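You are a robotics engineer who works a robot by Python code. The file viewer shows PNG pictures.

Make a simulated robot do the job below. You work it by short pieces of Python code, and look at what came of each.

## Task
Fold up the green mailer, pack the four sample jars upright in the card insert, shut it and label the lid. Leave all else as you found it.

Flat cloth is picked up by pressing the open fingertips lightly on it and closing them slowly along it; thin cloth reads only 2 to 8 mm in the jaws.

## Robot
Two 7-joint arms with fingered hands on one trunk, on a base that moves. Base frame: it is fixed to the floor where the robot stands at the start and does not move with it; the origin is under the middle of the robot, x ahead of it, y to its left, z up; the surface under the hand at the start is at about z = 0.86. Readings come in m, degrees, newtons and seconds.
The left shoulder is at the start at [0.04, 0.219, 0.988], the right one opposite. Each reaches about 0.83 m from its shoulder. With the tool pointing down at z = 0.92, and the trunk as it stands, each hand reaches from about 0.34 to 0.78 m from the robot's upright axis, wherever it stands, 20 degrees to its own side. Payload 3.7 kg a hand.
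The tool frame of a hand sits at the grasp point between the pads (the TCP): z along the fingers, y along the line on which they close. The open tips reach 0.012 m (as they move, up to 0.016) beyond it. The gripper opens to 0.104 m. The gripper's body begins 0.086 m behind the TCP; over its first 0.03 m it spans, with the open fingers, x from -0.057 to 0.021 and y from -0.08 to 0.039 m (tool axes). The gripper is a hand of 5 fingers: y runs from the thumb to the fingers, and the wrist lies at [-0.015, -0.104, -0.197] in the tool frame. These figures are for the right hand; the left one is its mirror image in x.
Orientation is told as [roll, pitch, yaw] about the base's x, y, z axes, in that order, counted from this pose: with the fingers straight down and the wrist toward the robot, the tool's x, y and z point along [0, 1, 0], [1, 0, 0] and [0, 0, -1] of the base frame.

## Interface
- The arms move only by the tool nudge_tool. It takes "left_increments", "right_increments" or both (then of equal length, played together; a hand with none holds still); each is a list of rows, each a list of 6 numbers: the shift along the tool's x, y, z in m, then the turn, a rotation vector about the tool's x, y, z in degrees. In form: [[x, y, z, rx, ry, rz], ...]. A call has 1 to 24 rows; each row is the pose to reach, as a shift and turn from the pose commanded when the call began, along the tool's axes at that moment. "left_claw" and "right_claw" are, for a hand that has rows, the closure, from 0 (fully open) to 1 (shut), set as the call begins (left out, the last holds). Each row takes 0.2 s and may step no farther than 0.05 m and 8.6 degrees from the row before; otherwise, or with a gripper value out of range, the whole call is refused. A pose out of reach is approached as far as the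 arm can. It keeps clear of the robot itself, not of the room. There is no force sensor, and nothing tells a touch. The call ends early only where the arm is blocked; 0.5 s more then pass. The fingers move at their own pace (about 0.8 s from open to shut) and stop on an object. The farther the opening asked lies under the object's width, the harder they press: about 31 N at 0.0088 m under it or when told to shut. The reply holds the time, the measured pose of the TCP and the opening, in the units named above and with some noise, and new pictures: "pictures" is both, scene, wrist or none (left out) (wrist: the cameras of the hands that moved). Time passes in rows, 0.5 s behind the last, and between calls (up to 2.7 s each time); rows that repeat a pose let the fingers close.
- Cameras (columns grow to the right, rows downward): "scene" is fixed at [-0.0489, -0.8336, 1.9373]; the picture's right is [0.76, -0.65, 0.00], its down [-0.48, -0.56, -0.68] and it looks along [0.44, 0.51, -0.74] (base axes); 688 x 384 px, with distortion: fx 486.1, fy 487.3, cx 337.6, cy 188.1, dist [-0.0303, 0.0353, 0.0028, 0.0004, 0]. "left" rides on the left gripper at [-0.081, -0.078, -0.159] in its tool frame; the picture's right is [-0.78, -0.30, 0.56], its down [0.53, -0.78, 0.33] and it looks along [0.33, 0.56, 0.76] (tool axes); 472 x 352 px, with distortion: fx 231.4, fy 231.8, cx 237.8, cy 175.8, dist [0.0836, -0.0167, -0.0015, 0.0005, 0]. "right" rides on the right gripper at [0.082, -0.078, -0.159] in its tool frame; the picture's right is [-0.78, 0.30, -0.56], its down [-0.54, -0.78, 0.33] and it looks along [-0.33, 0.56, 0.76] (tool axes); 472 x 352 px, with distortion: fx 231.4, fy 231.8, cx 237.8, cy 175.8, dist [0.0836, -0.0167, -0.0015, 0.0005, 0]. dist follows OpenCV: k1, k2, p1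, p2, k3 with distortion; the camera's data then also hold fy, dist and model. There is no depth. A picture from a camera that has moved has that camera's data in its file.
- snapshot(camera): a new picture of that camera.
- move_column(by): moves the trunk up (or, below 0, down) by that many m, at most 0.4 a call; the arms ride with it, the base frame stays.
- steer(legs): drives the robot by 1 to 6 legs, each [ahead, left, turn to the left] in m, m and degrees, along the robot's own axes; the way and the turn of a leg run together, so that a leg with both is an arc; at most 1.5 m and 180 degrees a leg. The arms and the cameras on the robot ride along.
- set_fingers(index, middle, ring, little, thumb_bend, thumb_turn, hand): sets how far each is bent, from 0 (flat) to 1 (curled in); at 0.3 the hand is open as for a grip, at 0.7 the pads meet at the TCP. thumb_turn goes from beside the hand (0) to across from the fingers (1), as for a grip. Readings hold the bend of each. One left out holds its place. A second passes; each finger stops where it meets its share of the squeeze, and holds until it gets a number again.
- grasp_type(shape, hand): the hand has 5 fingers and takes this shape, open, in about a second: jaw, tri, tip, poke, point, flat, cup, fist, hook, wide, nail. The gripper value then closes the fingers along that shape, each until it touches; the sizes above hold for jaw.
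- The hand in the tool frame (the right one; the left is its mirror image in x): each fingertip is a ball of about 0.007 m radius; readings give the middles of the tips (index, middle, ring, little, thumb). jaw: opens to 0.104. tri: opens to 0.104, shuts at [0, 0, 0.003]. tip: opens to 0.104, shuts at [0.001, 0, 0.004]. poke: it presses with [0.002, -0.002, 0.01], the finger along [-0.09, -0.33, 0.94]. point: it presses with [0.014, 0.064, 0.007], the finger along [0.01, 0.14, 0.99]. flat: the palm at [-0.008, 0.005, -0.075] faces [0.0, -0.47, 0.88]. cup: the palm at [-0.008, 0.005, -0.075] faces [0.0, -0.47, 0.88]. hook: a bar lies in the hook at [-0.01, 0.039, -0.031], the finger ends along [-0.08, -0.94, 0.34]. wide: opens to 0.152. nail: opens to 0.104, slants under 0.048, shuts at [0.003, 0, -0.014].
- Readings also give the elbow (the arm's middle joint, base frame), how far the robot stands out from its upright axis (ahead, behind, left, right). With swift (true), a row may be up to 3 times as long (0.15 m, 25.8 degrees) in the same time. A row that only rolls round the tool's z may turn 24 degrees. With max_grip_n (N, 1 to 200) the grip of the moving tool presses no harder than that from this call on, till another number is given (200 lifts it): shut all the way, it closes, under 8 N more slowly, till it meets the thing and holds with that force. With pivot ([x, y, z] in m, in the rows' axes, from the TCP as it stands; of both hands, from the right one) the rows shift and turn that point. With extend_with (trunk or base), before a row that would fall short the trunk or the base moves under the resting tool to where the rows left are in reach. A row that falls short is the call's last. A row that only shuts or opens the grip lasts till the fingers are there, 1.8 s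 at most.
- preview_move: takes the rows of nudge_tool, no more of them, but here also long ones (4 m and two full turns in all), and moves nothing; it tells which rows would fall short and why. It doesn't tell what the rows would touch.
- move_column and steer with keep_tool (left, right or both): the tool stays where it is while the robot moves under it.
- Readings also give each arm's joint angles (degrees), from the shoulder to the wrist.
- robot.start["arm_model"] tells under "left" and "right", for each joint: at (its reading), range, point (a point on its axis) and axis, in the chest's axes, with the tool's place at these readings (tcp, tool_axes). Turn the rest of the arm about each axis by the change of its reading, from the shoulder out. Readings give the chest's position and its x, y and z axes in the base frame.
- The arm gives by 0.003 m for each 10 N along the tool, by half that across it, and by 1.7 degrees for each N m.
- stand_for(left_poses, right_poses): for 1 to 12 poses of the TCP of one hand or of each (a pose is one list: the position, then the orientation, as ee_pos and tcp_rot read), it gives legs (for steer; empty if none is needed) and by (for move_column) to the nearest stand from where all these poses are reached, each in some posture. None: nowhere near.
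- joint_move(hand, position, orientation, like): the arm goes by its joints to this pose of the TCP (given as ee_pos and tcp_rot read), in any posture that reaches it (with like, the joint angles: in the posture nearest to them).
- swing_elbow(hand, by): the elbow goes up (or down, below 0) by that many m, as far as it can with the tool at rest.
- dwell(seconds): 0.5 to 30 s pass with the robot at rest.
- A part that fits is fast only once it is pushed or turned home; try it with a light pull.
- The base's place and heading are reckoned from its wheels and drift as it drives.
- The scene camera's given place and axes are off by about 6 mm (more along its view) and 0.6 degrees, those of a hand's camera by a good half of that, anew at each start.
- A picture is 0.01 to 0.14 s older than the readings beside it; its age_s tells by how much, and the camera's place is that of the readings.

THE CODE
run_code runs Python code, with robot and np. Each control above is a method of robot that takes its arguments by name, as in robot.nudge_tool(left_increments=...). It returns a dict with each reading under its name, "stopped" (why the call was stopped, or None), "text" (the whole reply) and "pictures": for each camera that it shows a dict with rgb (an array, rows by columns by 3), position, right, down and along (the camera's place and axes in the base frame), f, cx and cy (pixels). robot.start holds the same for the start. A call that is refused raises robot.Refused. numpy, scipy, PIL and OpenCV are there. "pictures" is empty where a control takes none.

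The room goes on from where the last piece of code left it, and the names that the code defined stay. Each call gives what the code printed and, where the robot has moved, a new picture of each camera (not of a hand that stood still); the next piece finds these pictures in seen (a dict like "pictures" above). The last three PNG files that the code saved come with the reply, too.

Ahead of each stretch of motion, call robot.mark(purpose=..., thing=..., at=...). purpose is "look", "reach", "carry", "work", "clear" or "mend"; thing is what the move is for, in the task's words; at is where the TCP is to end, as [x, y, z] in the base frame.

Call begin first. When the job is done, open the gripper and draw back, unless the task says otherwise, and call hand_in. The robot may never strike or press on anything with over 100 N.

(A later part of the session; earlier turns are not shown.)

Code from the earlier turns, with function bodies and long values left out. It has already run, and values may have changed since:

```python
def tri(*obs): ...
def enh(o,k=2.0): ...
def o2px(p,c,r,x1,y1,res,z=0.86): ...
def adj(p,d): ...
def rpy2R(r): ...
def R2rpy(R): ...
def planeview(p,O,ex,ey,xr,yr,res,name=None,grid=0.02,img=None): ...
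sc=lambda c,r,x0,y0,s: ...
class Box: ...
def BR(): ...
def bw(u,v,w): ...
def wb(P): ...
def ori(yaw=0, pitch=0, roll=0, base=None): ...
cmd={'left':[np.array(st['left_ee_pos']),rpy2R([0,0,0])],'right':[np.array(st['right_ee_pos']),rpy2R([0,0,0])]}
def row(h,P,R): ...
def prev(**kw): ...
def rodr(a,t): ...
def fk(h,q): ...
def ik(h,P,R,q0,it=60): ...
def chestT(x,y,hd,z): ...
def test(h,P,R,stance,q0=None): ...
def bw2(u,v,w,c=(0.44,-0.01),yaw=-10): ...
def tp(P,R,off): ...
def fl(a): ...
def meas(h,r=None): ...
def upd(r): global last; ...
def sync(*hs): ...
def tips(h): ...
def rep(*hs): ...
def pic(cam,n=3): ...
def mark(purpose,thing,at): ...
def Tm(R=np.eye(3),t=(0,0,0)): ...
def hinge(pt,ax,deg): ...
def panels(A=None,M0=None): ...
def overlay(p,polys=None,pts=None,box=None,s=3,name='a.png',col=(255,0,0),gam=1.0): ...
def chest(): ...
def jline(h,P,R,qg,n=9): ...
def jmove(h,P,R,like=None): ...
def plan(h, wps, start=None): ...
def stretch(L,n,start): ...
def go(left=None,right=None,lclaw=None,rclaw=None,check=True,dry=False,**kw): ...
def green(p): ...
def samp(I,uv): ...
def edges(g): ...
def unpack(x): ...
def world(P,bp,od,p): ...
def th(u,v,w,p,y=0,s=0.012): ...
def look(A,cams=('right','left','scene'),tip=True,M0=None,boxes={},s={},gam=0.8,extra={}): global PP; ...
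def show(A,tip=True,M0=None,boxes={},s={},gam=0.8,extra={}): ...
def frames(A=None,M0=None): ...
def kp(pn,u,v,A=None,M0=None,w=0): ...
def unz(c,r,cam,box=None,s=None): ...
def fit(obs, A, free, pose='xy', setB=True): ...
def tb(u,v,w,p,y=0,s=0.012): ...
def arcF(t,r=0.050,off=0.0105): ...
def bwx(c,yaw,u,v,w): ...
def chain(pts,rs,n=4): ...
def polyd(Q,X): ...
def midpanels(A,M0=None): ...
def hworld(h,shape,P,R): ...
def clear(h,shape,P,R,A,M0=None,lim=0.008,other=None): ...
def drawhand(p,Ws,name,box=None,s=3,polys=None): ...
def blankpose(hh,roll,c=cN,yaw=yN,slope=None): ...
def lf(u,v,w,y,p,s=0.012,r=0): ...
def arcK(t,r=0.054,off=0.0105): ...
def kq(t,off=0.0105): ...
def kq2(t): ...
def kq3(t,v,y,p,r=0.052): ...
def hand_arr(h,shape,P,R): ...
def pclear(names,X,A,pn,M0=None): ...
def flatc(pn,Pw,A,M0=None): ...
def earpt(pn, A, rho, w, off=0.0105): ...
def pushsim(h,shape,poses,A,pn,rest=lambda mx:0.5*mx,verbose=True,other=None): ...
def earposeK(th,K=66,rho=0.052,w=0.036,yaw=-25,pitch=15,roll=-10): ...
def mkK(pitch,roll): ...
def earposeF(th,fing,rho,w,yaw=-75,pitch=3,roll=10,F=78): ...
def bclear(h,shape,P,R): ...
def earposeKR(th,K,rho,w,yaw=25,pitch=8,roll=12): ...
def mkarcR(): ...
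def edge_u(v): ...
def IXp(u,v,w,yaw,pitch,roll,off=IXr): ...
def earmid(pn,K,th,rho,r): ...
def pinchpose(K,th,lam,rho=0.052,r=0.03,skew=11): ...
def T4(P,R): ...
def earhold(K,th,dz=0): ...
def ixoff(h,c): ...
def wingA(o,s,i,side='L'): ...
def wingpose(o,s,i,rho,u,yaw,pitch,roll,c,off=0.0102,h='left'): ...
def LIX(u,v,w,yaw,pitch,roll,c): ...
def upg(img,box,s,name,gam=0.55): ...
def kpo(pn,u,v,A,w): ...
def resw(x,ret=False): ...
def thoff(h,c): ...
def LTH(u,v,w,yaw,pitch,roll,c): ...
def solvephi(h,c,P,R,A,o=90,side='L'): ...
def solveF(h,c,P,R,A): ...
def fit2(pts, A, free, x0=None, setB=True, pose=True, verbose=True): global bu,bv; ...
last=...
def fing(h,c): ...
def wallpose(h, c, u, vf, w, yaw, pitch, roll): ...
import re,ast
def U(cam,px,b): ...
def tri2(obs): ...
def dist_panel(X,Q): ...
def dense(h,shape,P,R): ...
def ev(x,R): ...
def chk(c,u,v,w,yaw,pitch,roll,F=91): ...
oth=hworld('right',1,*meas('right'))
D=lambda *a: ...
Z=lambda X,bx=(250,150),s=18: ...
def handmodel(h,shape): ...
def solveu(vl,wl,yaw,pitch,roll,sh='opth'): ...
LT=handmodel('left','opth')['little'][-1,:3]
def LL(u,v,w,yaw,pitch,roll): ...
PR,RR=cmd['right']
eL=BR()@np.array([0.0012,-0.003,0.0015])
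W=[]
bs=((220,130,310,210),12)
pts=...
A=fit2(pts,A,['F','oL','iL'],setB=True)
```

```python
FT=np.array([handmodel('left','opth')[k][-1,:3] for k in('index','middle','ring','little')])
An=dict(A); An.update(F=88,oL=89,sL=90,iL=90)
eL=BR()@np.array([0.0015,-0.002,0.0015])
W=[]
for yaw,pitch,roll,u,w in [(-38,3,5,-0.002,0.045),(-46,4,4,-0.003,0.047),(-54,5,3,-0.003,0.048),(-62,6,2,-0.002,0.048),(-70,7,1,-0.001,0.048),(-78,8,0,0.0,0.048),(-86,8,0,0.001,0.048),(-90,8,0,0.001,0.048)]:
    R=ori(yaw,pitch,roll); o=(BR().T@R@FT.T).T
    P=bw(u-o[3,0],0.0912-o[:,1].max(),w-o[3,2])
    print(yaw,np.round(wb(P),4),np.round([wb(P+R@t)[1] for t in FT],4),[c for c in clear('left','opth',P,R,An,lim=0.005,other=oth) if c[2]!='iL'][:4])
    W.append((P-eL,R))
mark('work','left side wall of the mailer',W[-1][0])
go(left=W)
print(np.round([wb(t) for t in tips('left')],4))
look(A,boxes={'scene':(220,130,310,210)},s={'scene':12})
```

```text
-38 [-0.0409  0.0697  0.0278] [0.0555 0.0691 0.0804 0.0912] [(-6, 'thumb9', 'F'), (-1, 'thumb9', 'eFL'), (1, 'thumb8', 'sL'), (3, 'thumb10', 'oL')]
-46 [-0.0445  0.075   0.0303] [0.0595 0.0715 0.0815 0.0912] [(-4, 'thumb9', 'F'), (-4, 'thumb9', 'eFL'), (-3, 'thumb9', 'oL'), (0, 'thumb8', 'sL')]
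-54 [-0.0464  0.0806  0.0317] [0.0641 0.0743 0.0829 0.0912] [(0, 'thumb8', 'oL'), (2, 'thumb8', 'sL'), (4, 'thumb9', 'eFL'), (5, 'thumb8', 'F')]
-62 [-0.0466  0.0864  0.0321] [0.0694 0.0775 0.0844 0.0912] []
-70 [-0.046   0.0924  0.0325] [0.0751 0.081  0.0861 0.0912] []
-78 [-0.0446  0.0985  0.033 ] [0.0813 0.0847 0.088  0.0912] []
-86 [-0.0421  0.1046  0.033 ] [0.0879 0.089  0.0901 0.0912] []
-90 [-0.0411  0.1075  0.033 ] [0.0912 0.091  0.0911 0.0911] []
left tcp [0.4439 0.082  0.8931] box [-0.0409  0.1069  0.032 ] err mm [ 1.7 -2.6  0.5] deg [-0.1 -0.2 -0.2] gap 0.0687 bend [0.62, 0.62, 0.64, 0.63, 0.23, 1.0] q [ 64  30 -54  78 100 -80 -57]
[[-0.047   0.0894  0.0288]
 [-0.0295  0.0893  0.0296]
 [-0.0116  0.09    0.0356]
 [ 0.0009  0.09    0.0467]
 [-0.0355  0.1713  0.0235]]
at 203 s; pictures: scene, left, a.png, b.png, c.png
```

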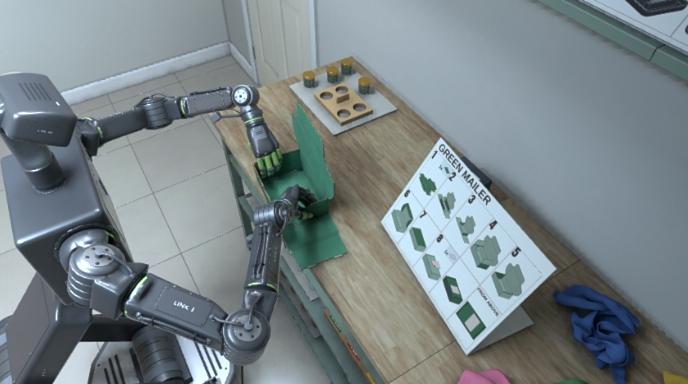

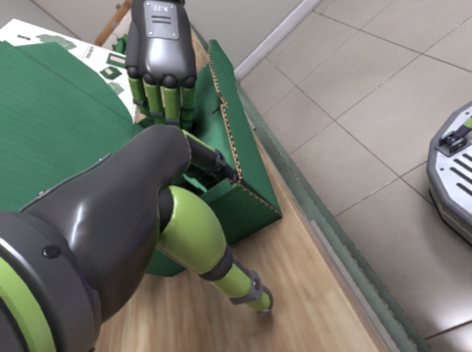

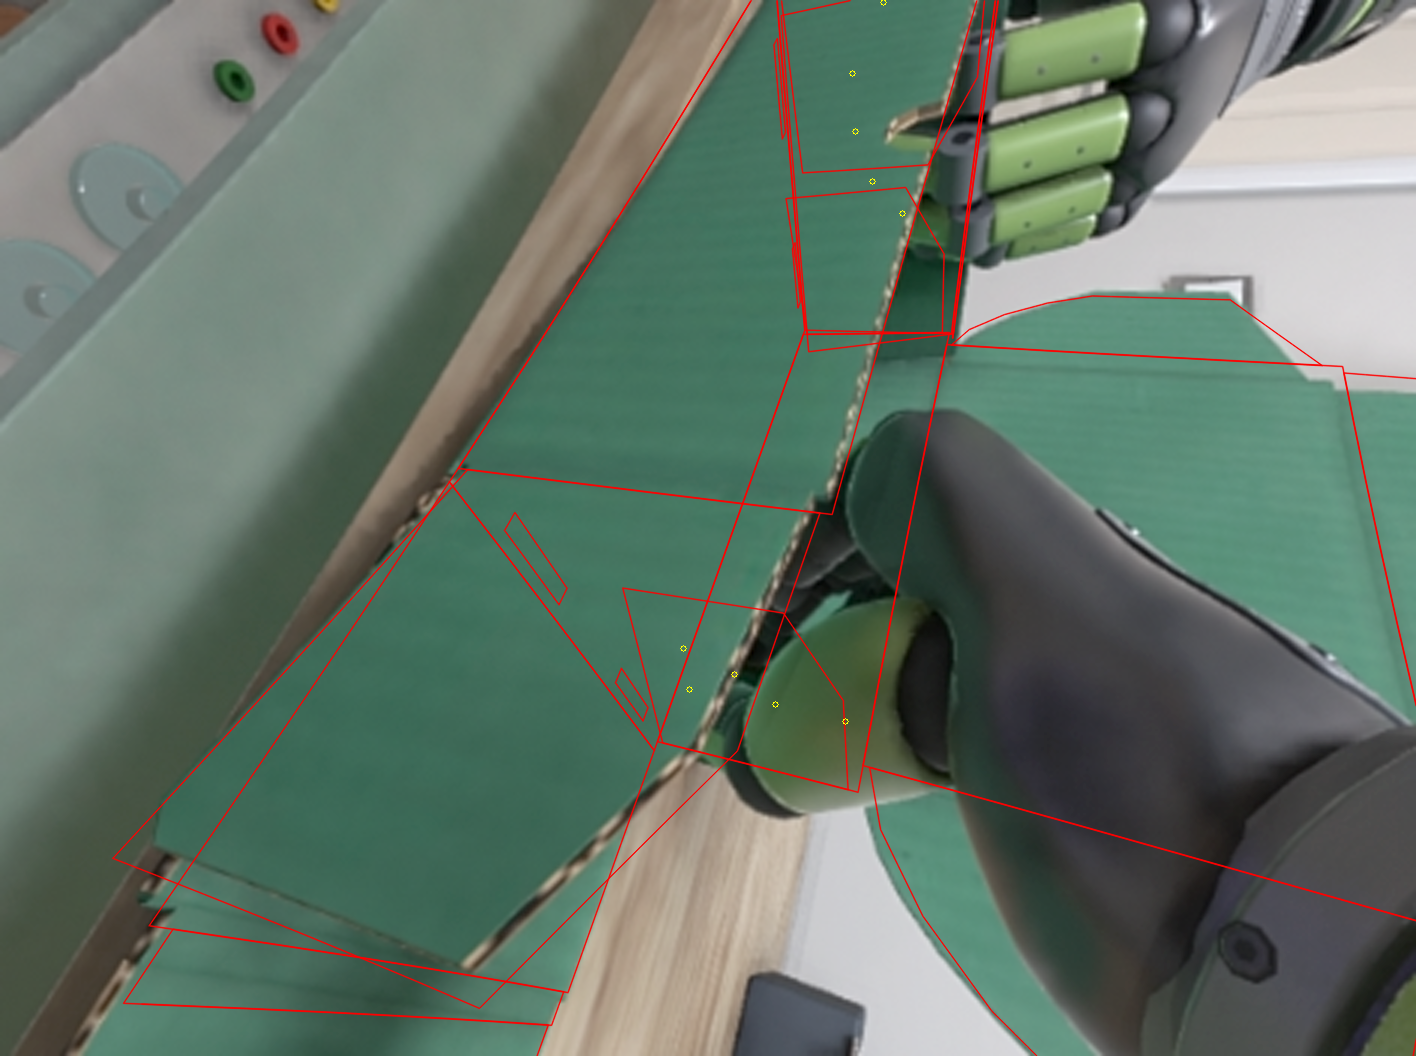

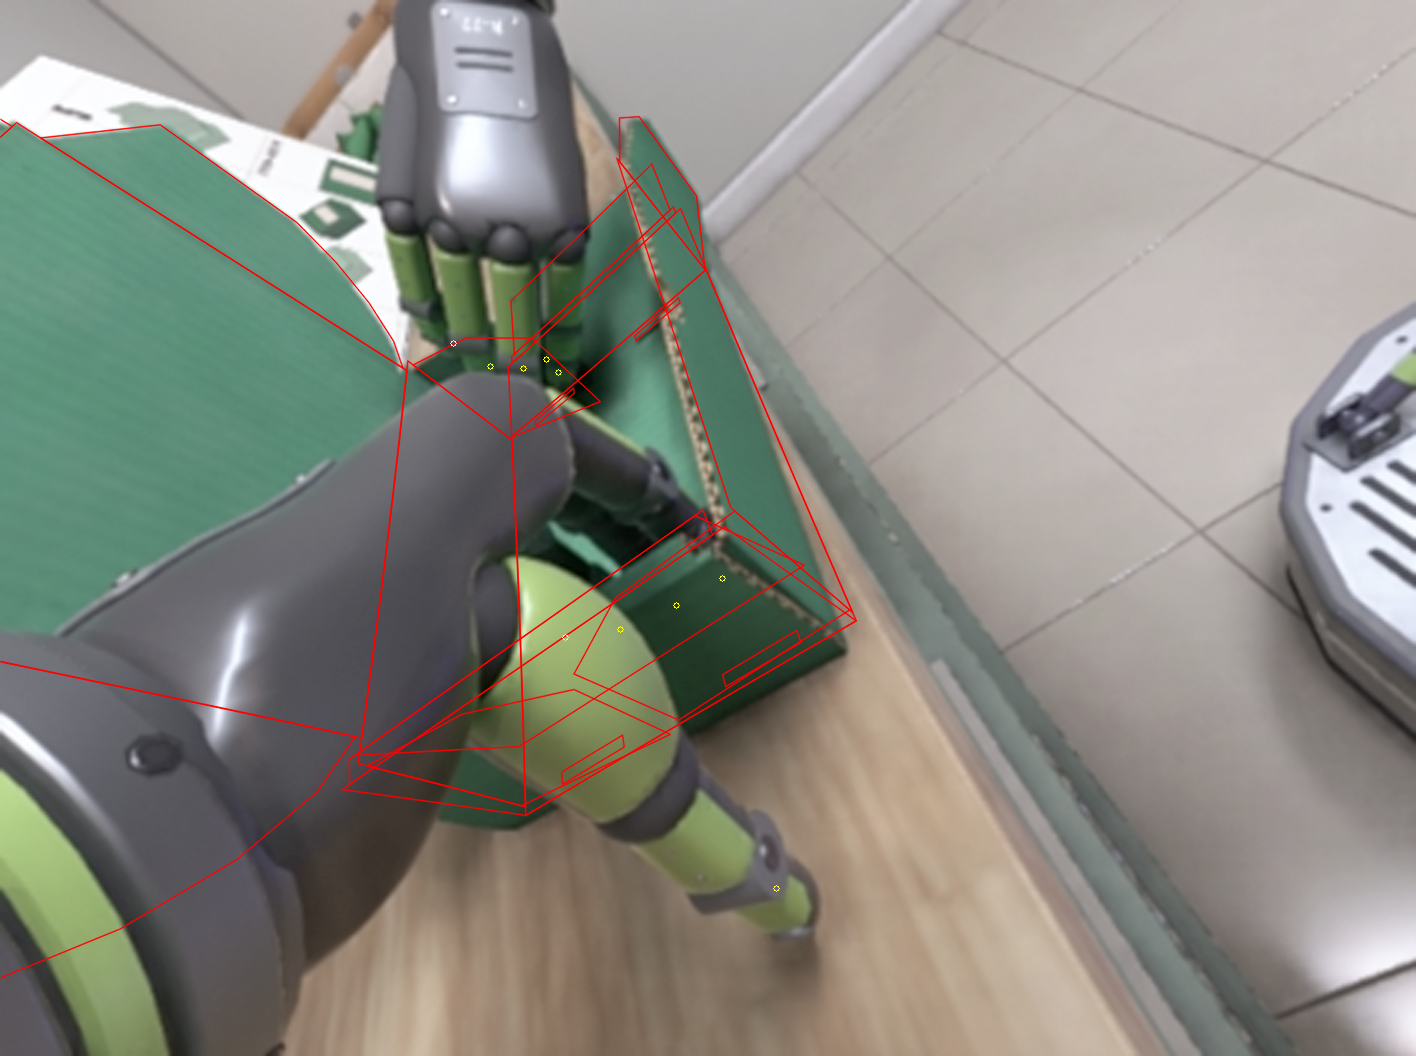

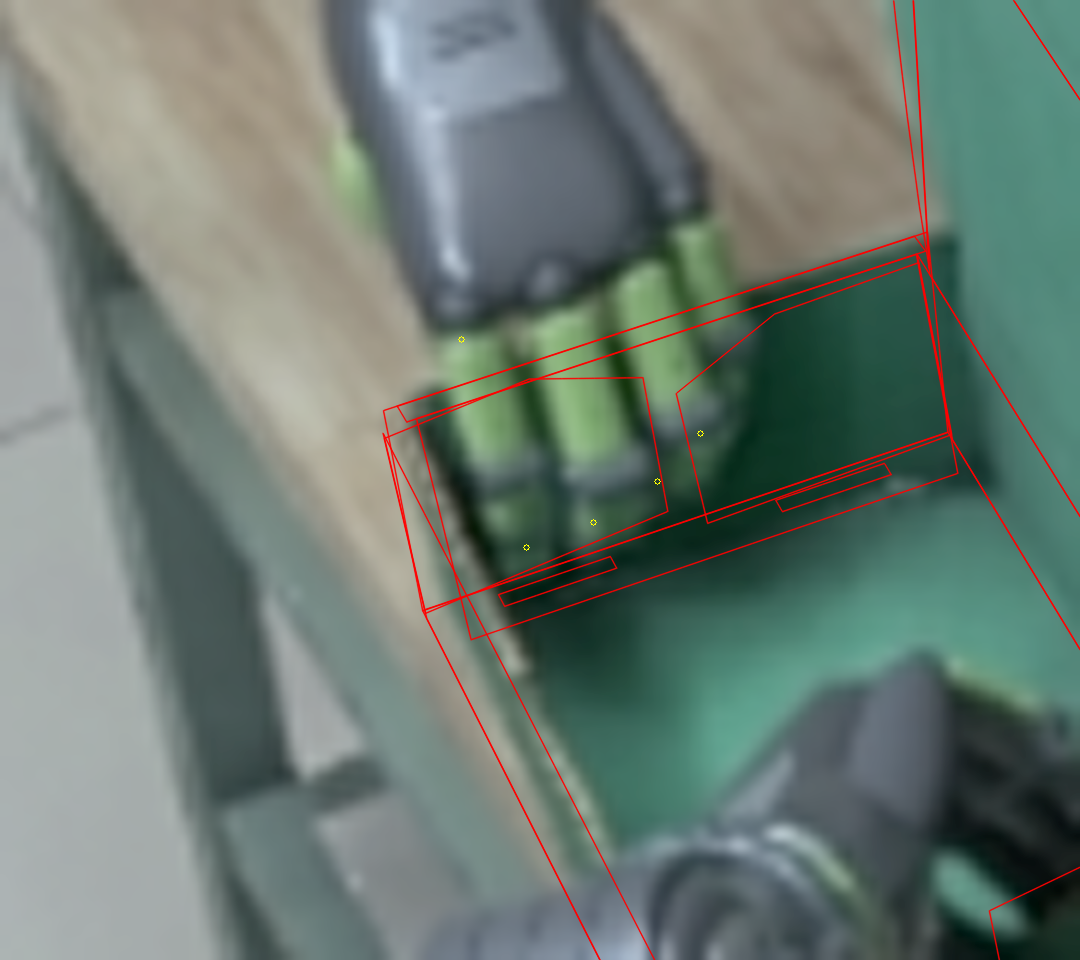

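```python
P,R=cmd['left']
mark('work','left side wall of the mailer',P)
go(left=[(P+D(0,0.001,0),R,1)],lclaw=1.0)
upd(robot.dwell(seconds=1.0))
rep(); print(last['left_fingertips']); print(np.round([wb(t) for t in tips('left')],4))
look(A,boxes={'scene':(220,130,310,210),'left':(150,130,330,270)},s={'scene':12,'left':7})
```

```text
left tcp [0.444  0.0824 0.8935] box [-0.0409  0.1073  0.0324] err mm [ 1.7 -3.2  0.9] deg [-0.1 -0.2 -0.2] gap 0.0448 bend [0.61, 0.61, 0.61, 0.65, 0.44, 0.99] q [ 64  30 -54  77 100 -80 -57]
left tcp [0.444  0.0823 0.8945] box [-0.0409  0.1072  0.0334] err mm [ 1.7 -3.3  1.9] deg [-0.1 -0.2 -0.2] gap 0.0221 bend [0.61, 0.61, 0.61, 0.65, 0.6, 1.0] q [ 64  30 -54  77 100 -80 -57]
right tcp [ 0.4485 -0.1277  0.8862] box [ 0.0169 -0.0947  0.0251] err mm [0.7 1.3 7.1] deg [ 0.1 -0.9  0.2] gap 0.0 bend [0.7, 0.72, 0.71, 0.72, 0.68, 1.0] q [ 66  49 -74 110  52 -43 -30]
[[-0.0073, 0.0186, 0.004], [0.0106, 0.018, 0.0048], [0.0286, 0.0195, -0.0005], [0.0427, 0.0157, -0.0119], [0.0001, -0.0205, 0.0031]]
[[-0.0483  0.0883  0.032 ]
 [-0.0304  0.0887  0.0312]
 [-0.0124  0.0879  0.0367]
 [ 0.0017  0.0932  0.0475]
 [-0.0407  0.1271  0.0274]]
at 205 s; pictures: scene, left, a.png, b.png, c.png
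```

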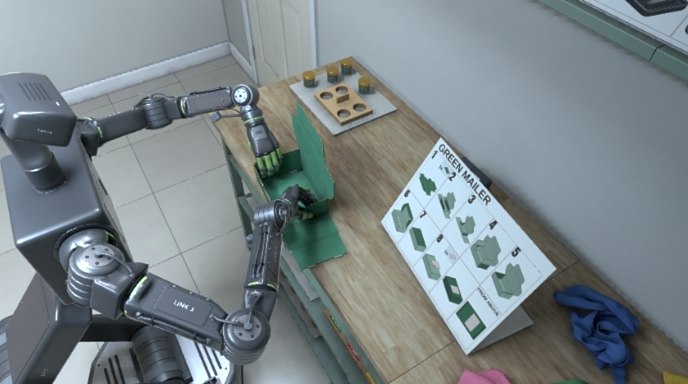

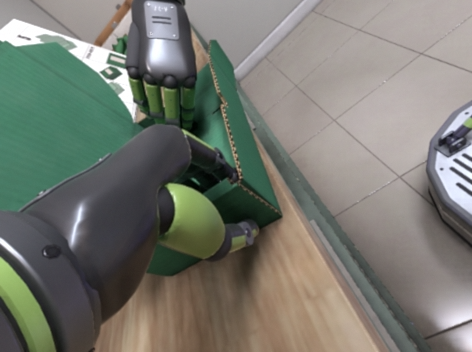

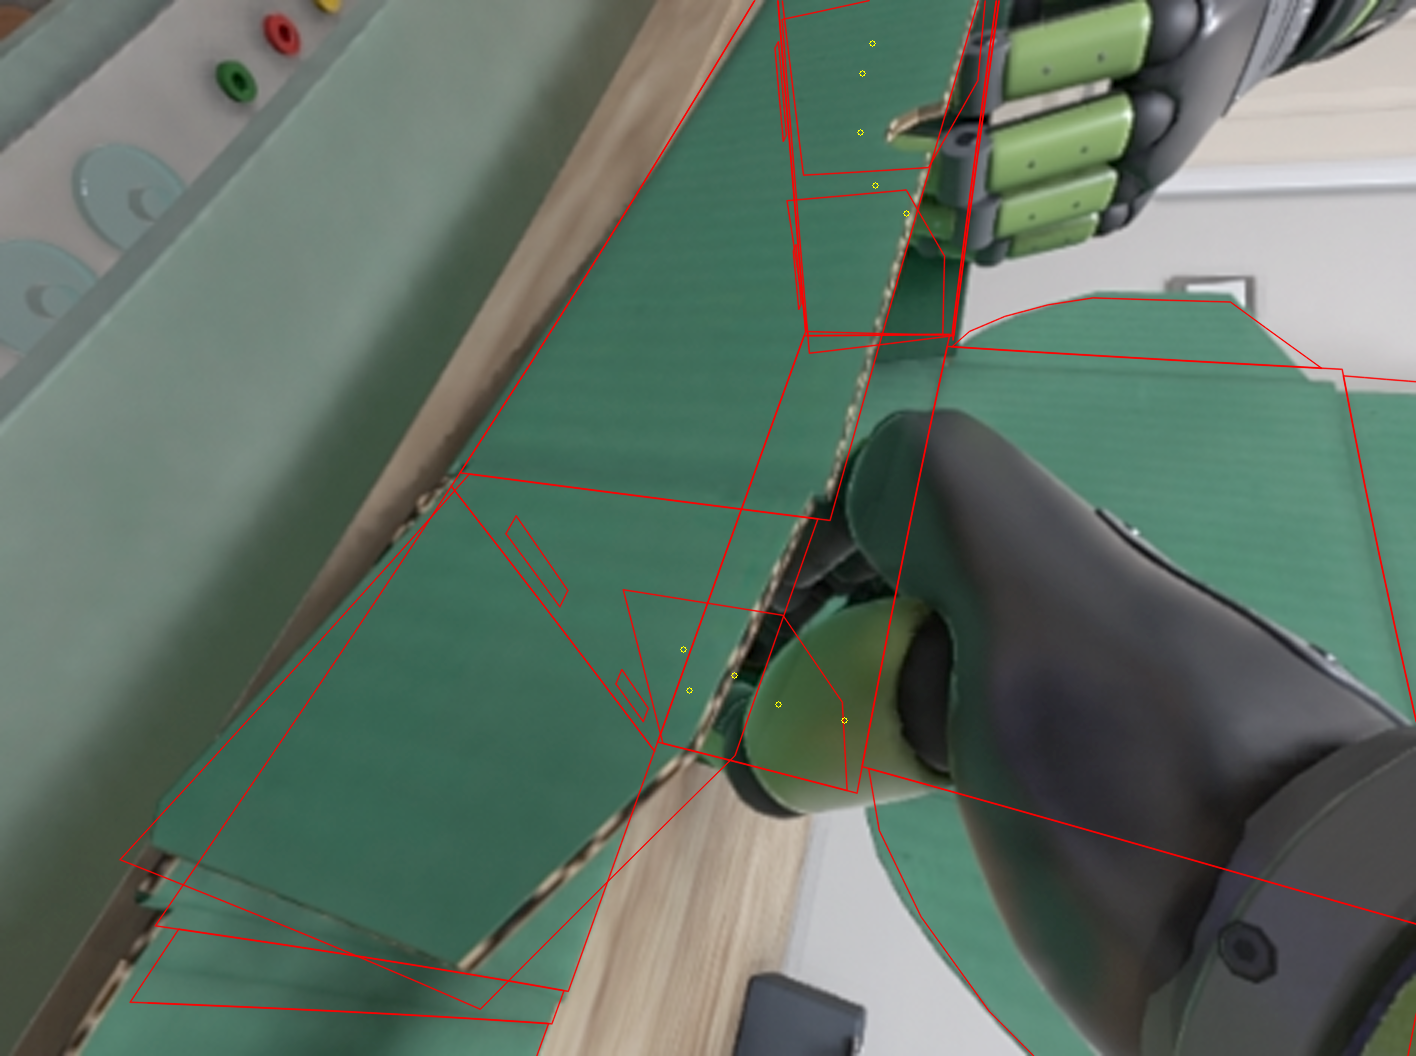

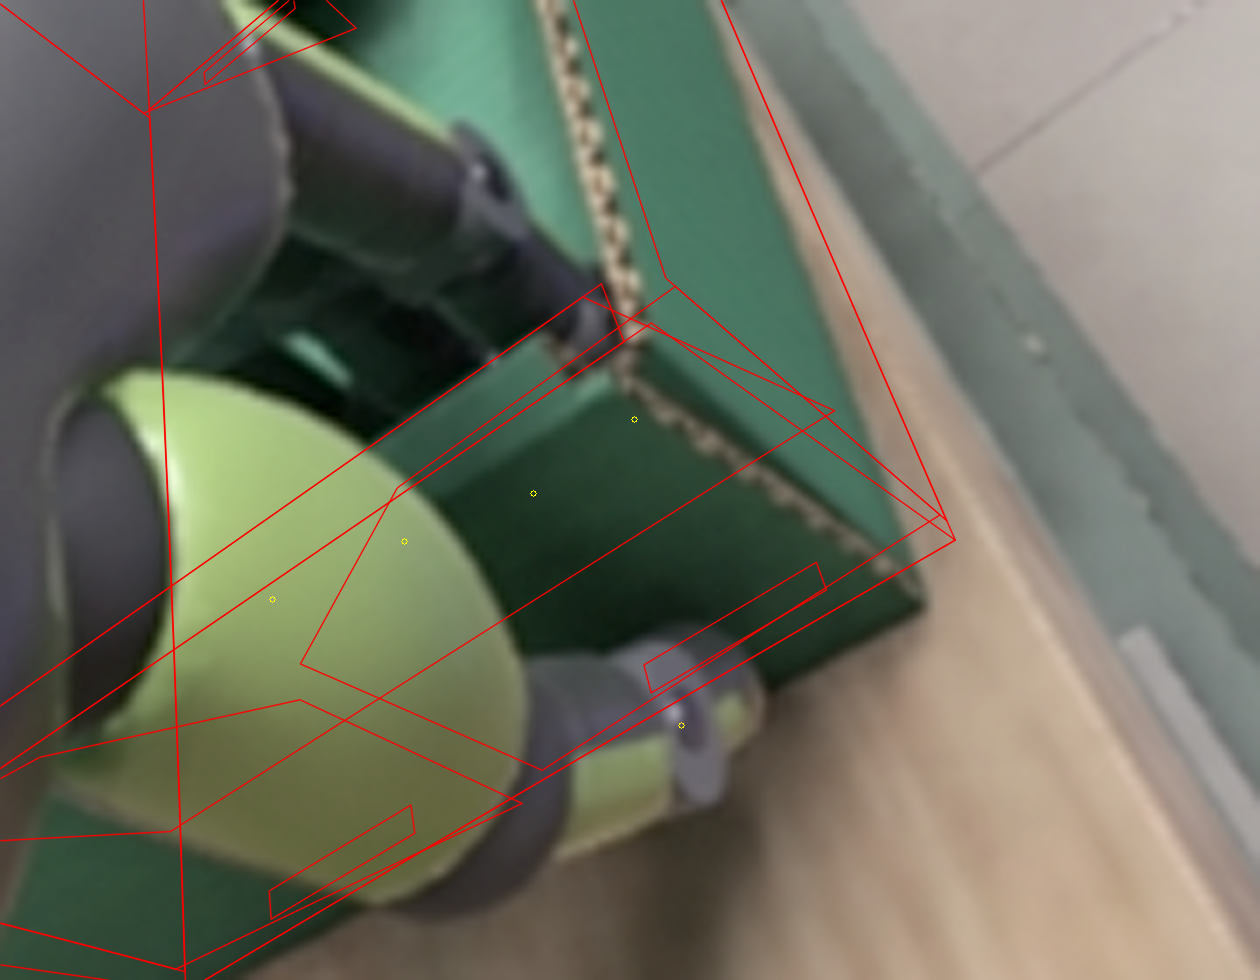

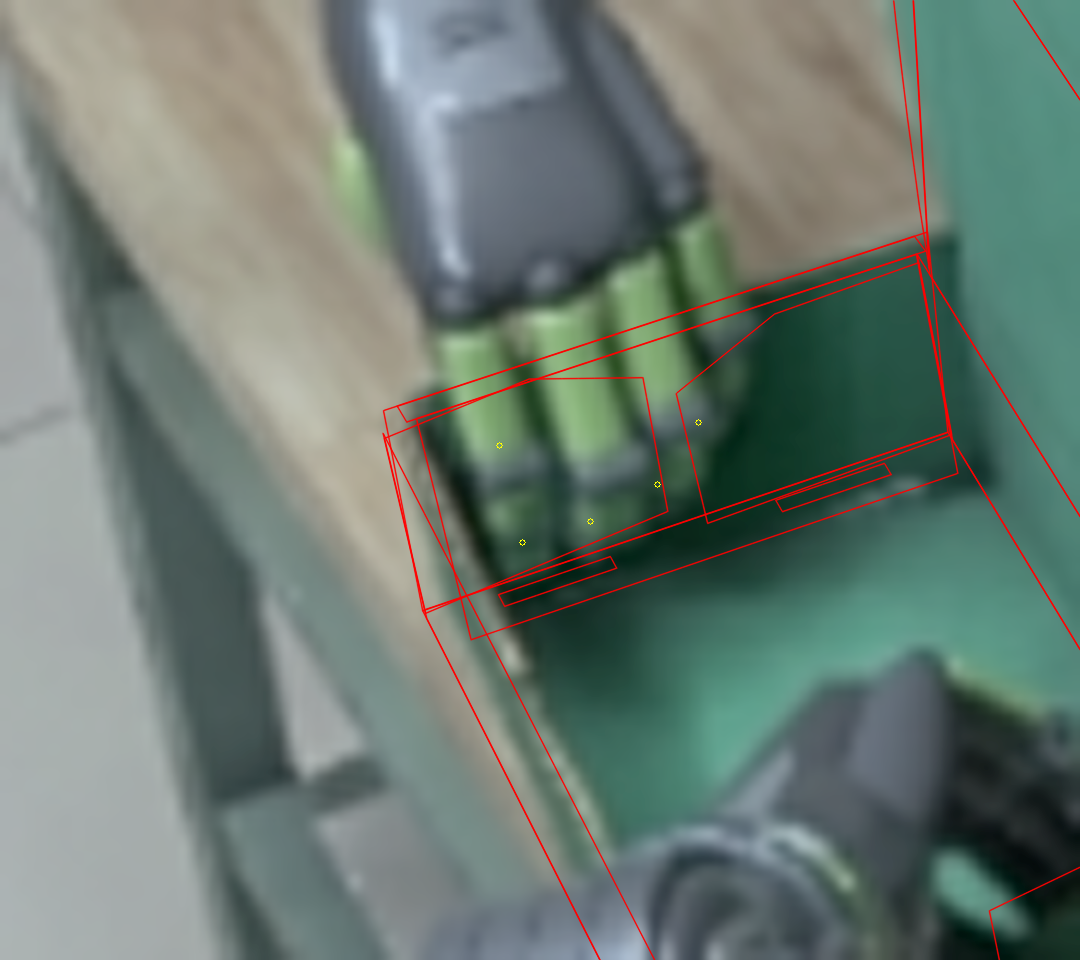

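```python
def ftips(h):
    t=prev(**{h:[tuple(cmd[h])]})
    Tb=np.array(ast.literal_eval(t.split('(base frame):')[1].strip().split('\n')[0]))
    P,R=cmd[h]; return np.round((Tb-P)@R,4)
print(ftips('left'))
look(A,boxes={'scene':(220,130,310,210),'left':(150,130,330,270)},s={'scene':12,'left':7},cams=('scene','left'))
p=pic('scene',12)
upg(p['rgb'],(255,145,310,195),18,'c.png',0.55)
```

```text
[[-0.005   0.0207  0.0025]
 [ 0.0124  0.0201  0.0034]
 [ 0.0289  0.0206 -0.0016]
 [ 0.0444  0.0183 -0.014 ]
 [-0.0001 -0.0117  0.001 ]]
at 205 s; pictures: scene, a.png, b.png, c.png
```

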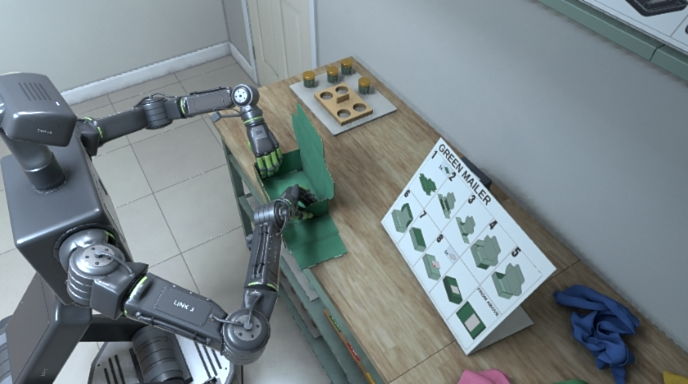

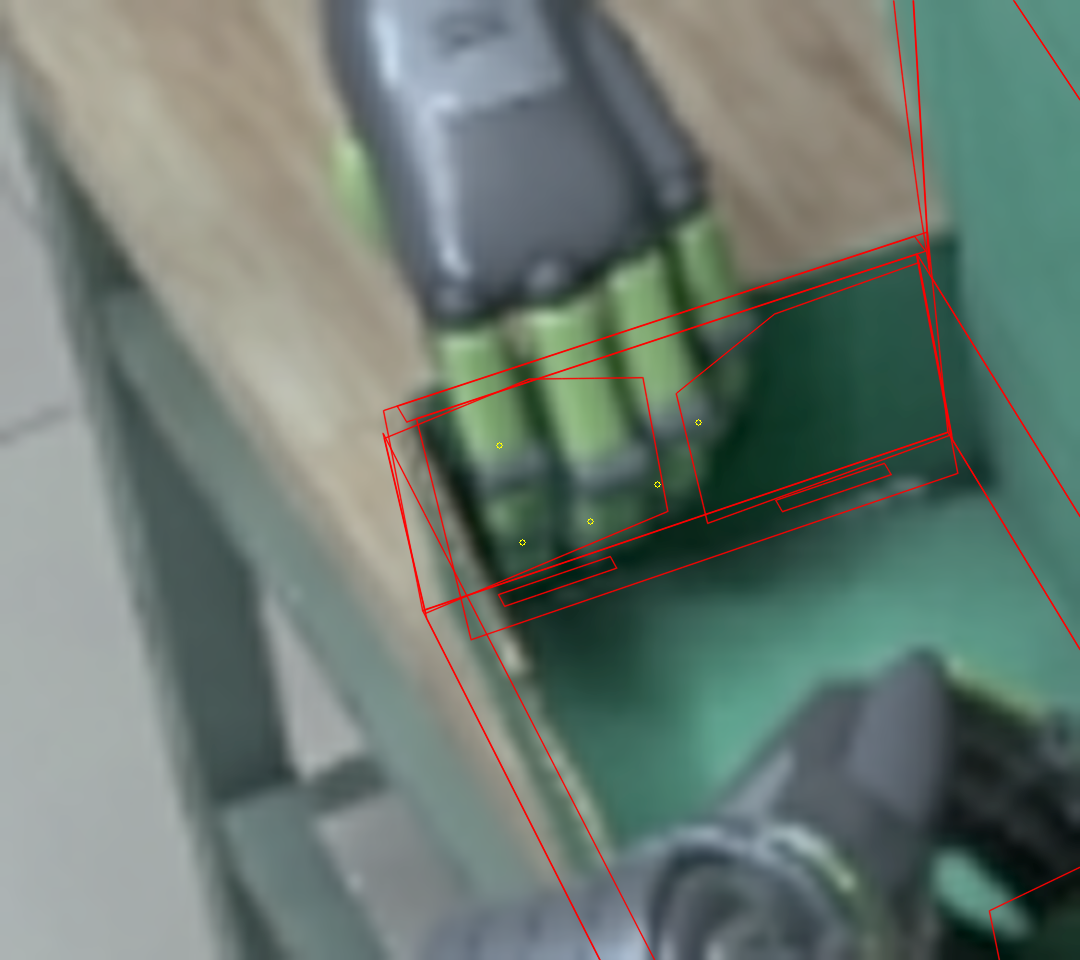

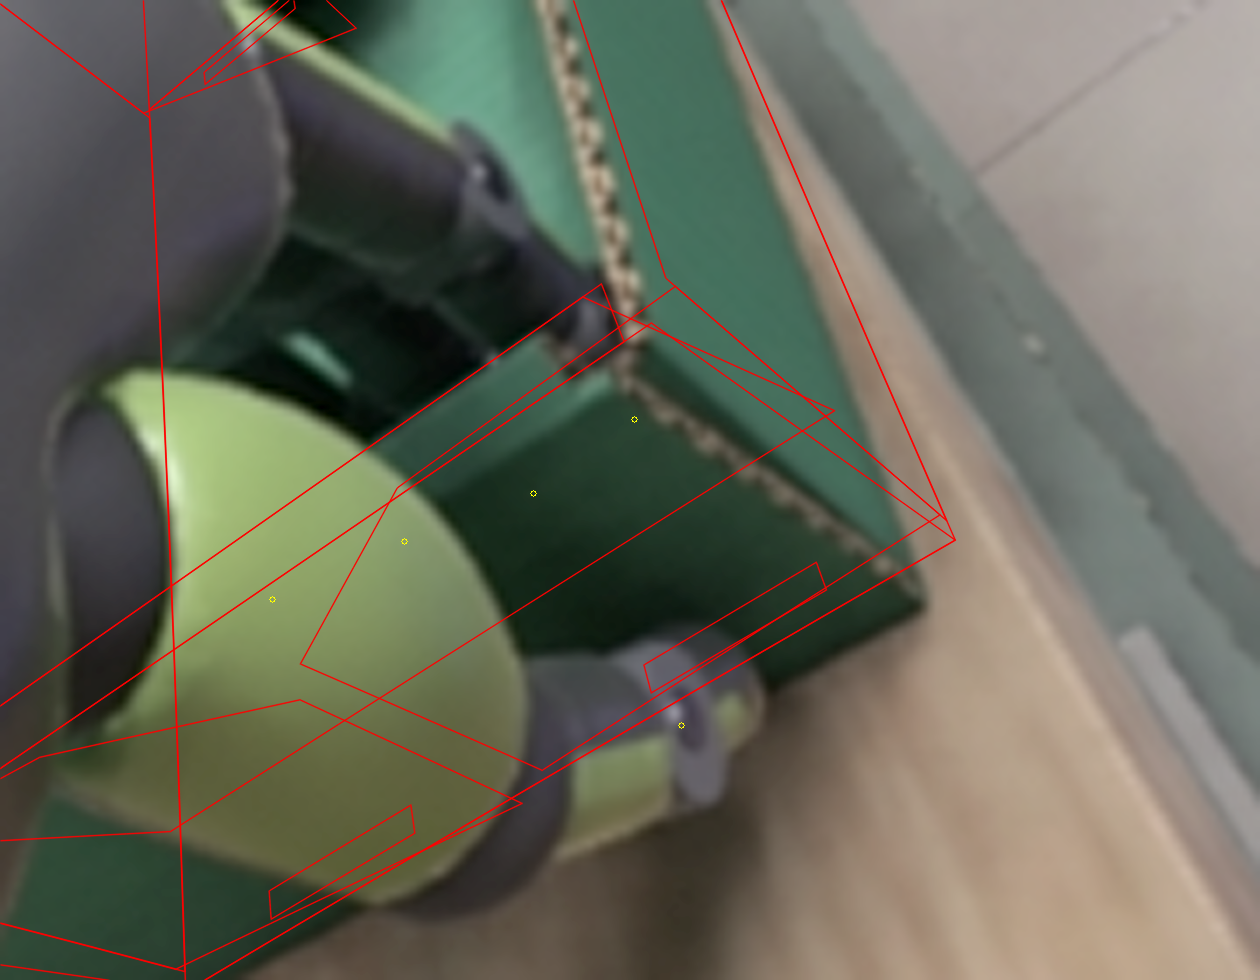

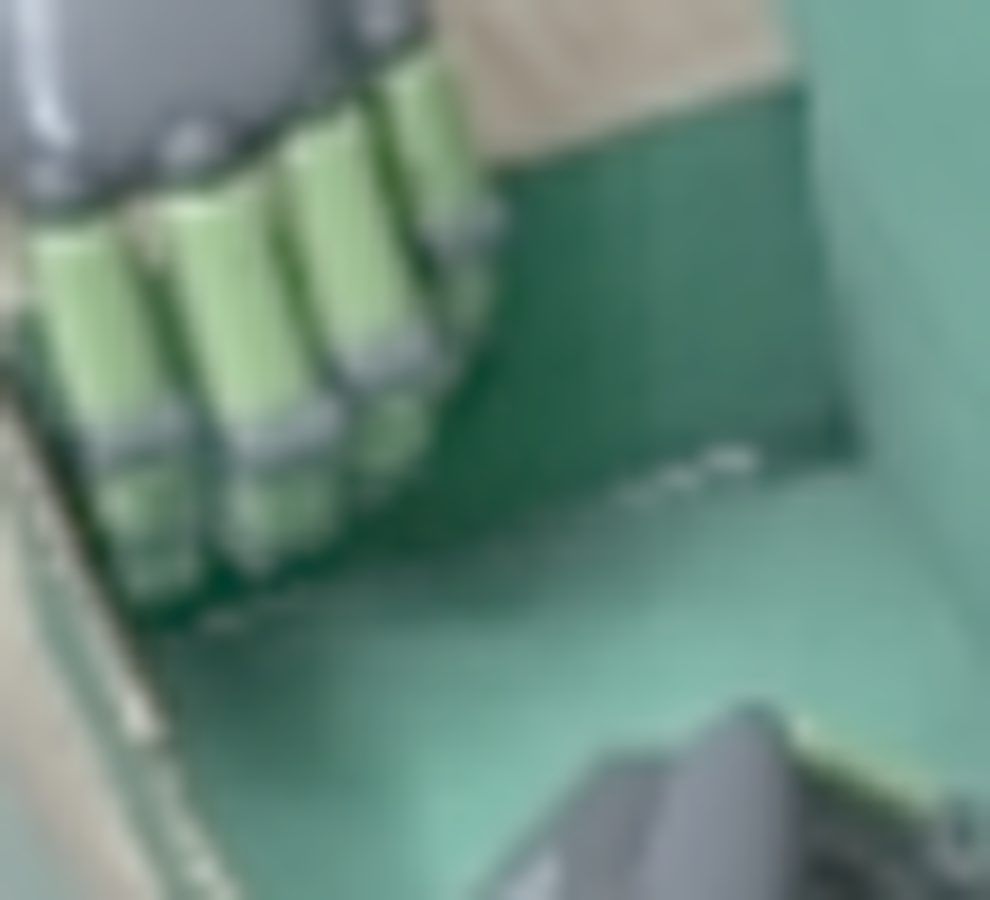

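```python
r=upd(robot.nudge_tool(left_increments=[[0,0,0,0,0,0]],left_claw=1.0))
rep('left'); print(last['left_fingertips'],last['clock'])
look(A,boxes={'scene':(220,130,310,210),'left':(150,130,330,270)},s={'scene':12,'left':7},cams=('scene','left'))
p=pic('scene',12)
upg(p['rgb'],(255,145,310,195),18,'c.png',0.55); print(ftips('left'))
```

```text
left tcp [0.4446 0.0864 0.893 ] box [-0.0413  0.1113  0.0319] err mm [1.3 0.8 0.4] deg [ 0.2  0.1 -0.2] gap 0.0133 bend [0.67, 0.65, 0.65, 0.65, 0.67, 1.0] q [ 64  30 -54  77 100 -80 -57]
[[-0.0055, 0.0128, 0.0023], [0.0106, 0.0139, 0.0033], [0.0276, 0.016, -0.0013], [0.0427, 0.0157, -0.0119], [0.0001, -0.0073, 0.0002]] 205.7
[[-0.0034  0.0152  0.0017]
 [ 0.0124  0.0162  0.0018]
 [ 0.0289  0.0167 -0.0031]
 [ 0.0444  0.0183 -0.014 ]
 [ 0.0014 -0.0057 -0.0002]]
at 206 s; pictures: scene, left, a.png, b.png, c.png
```

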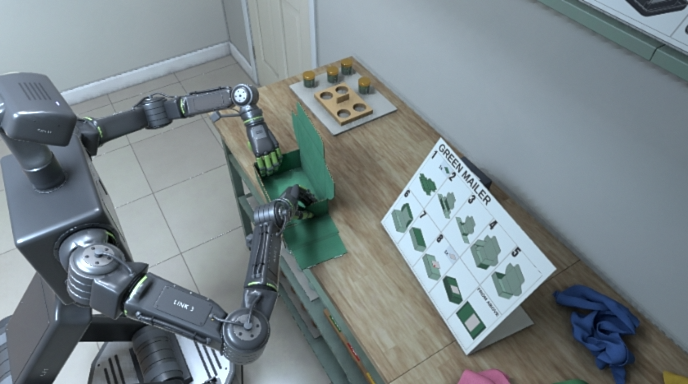

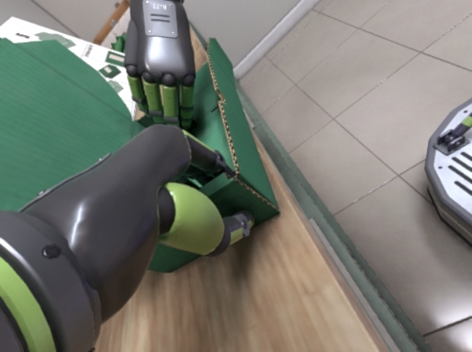

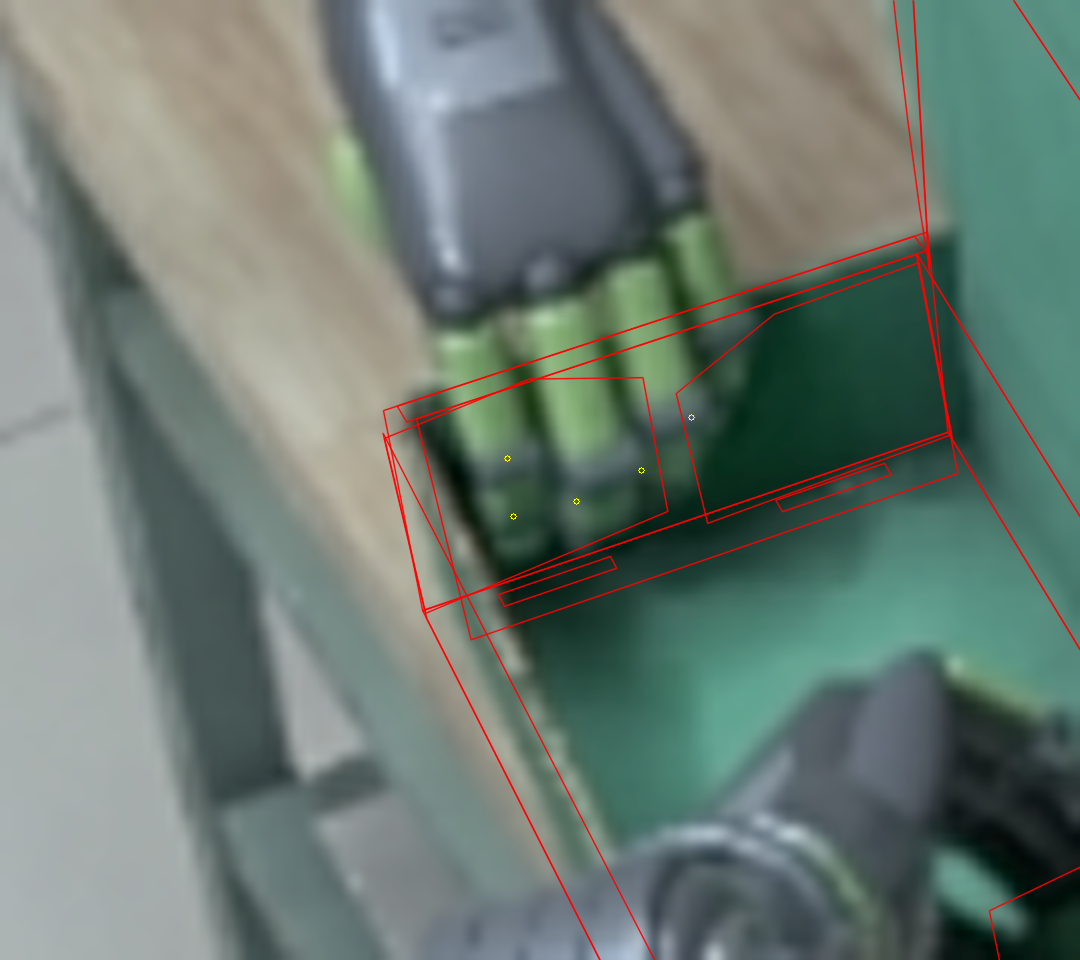

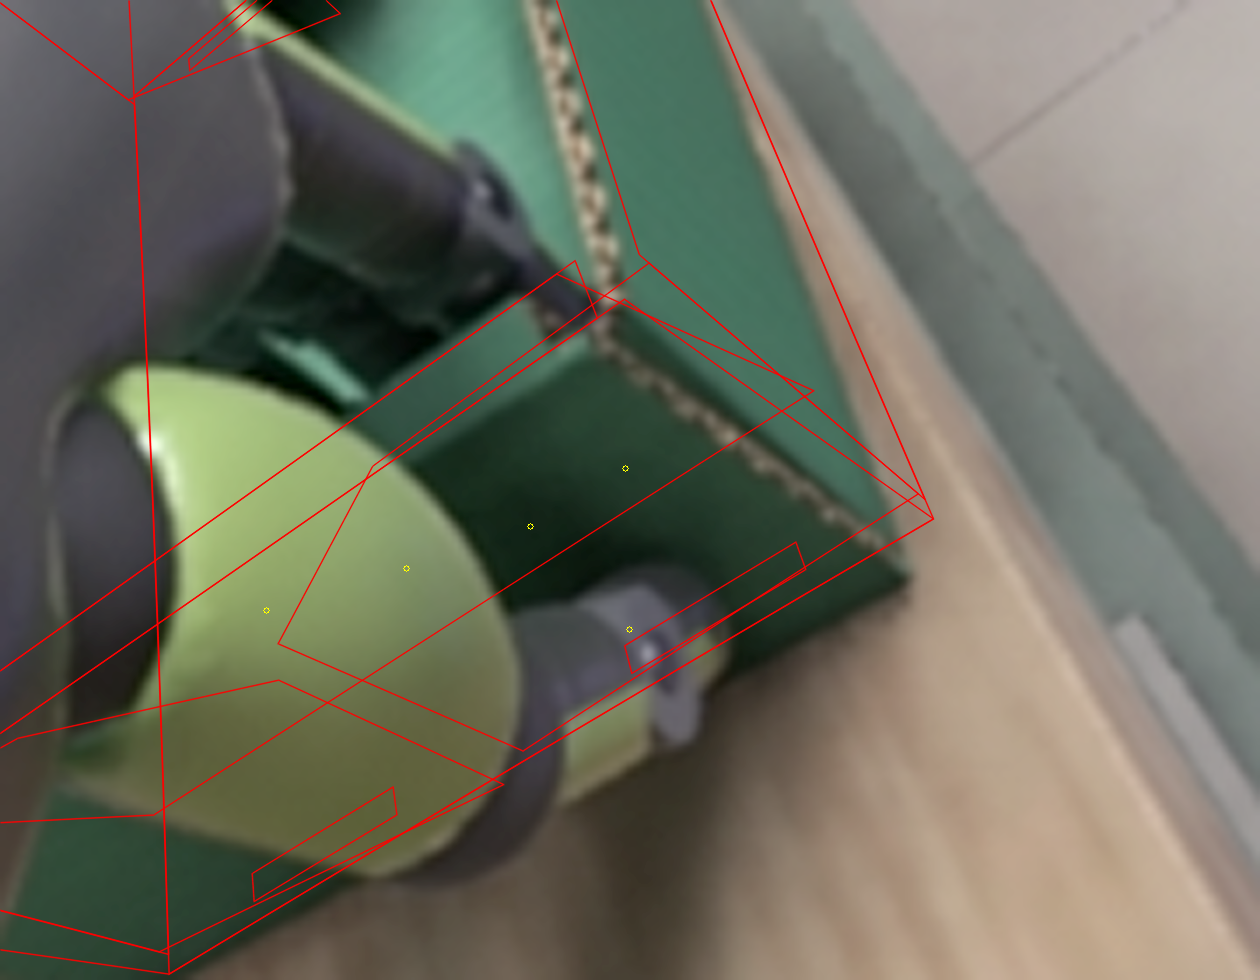

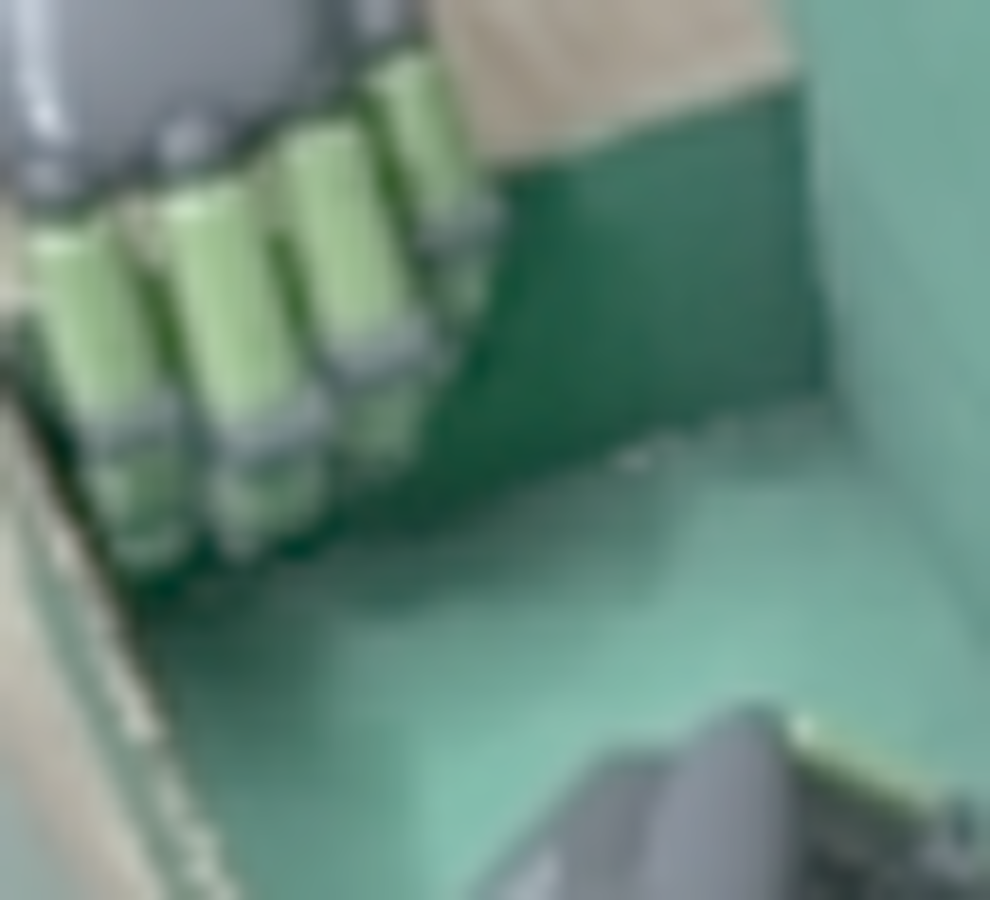

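```python
P,R=cmd['left']
piv=np.array([0,0.003,0.002]); C=P+R@piv
W=[]
for dz,pt in [(0.004,6),(0.008,2),(0.011,-2),(0.013,-5)]:
    R1=ori(-90,pt,0); W.append((tp(C-[0,0,dz],R1,piv),R1,1))
mark('work','left side wall of the mailer',W[-1][0])
go(left=W)
print(last['left_fingertips']); print(np.round([wb(t) for t in tips('left')],4))
look(A,boxes={'scene':(220,130,310,210),'left':(150,130,330,270)},s={'scene':12,'left':7},cams=('right','left'))
p=pic('scene',12)
upg(p['rgb'],(255,145,310,195),18,'c.png',0.55)
```

```text
left tcp [0.4443 0.0854 0.8893] box [-0.0414  0.1103  0.0282] err mm [1.2 0.2 9. ] deg [-0.3 -0.7 -0.1] gap 0.0118 bend [0.69, 0.68, 0.67, 0.69, 0.67, 1.0] q [ 69  28 -60  78  92 -84 -50]
[[-0.0071, 0.0106, 0.0023], [0.011, 0.0126, 0.0025], [0.0269, 0.0129, -0.0012], [0.0415, 0.0119, -0.0132], [-0.001, -0.0082, 0.0007]]
[[-4.850e-02  9.990e-02  2.500e-02]
 [-3.040e-02  9.790e-02  2.480e-02]
 [-1.450e-02  9.730e-02  2.870e-02]
 [-1.000e-04  9.730e-02  4.090e-02]
 [-4.240e-02  1.185e-01  2.820e-02]]
at 207 s; pictures: scene, left, a.png, b.png, c.png
```

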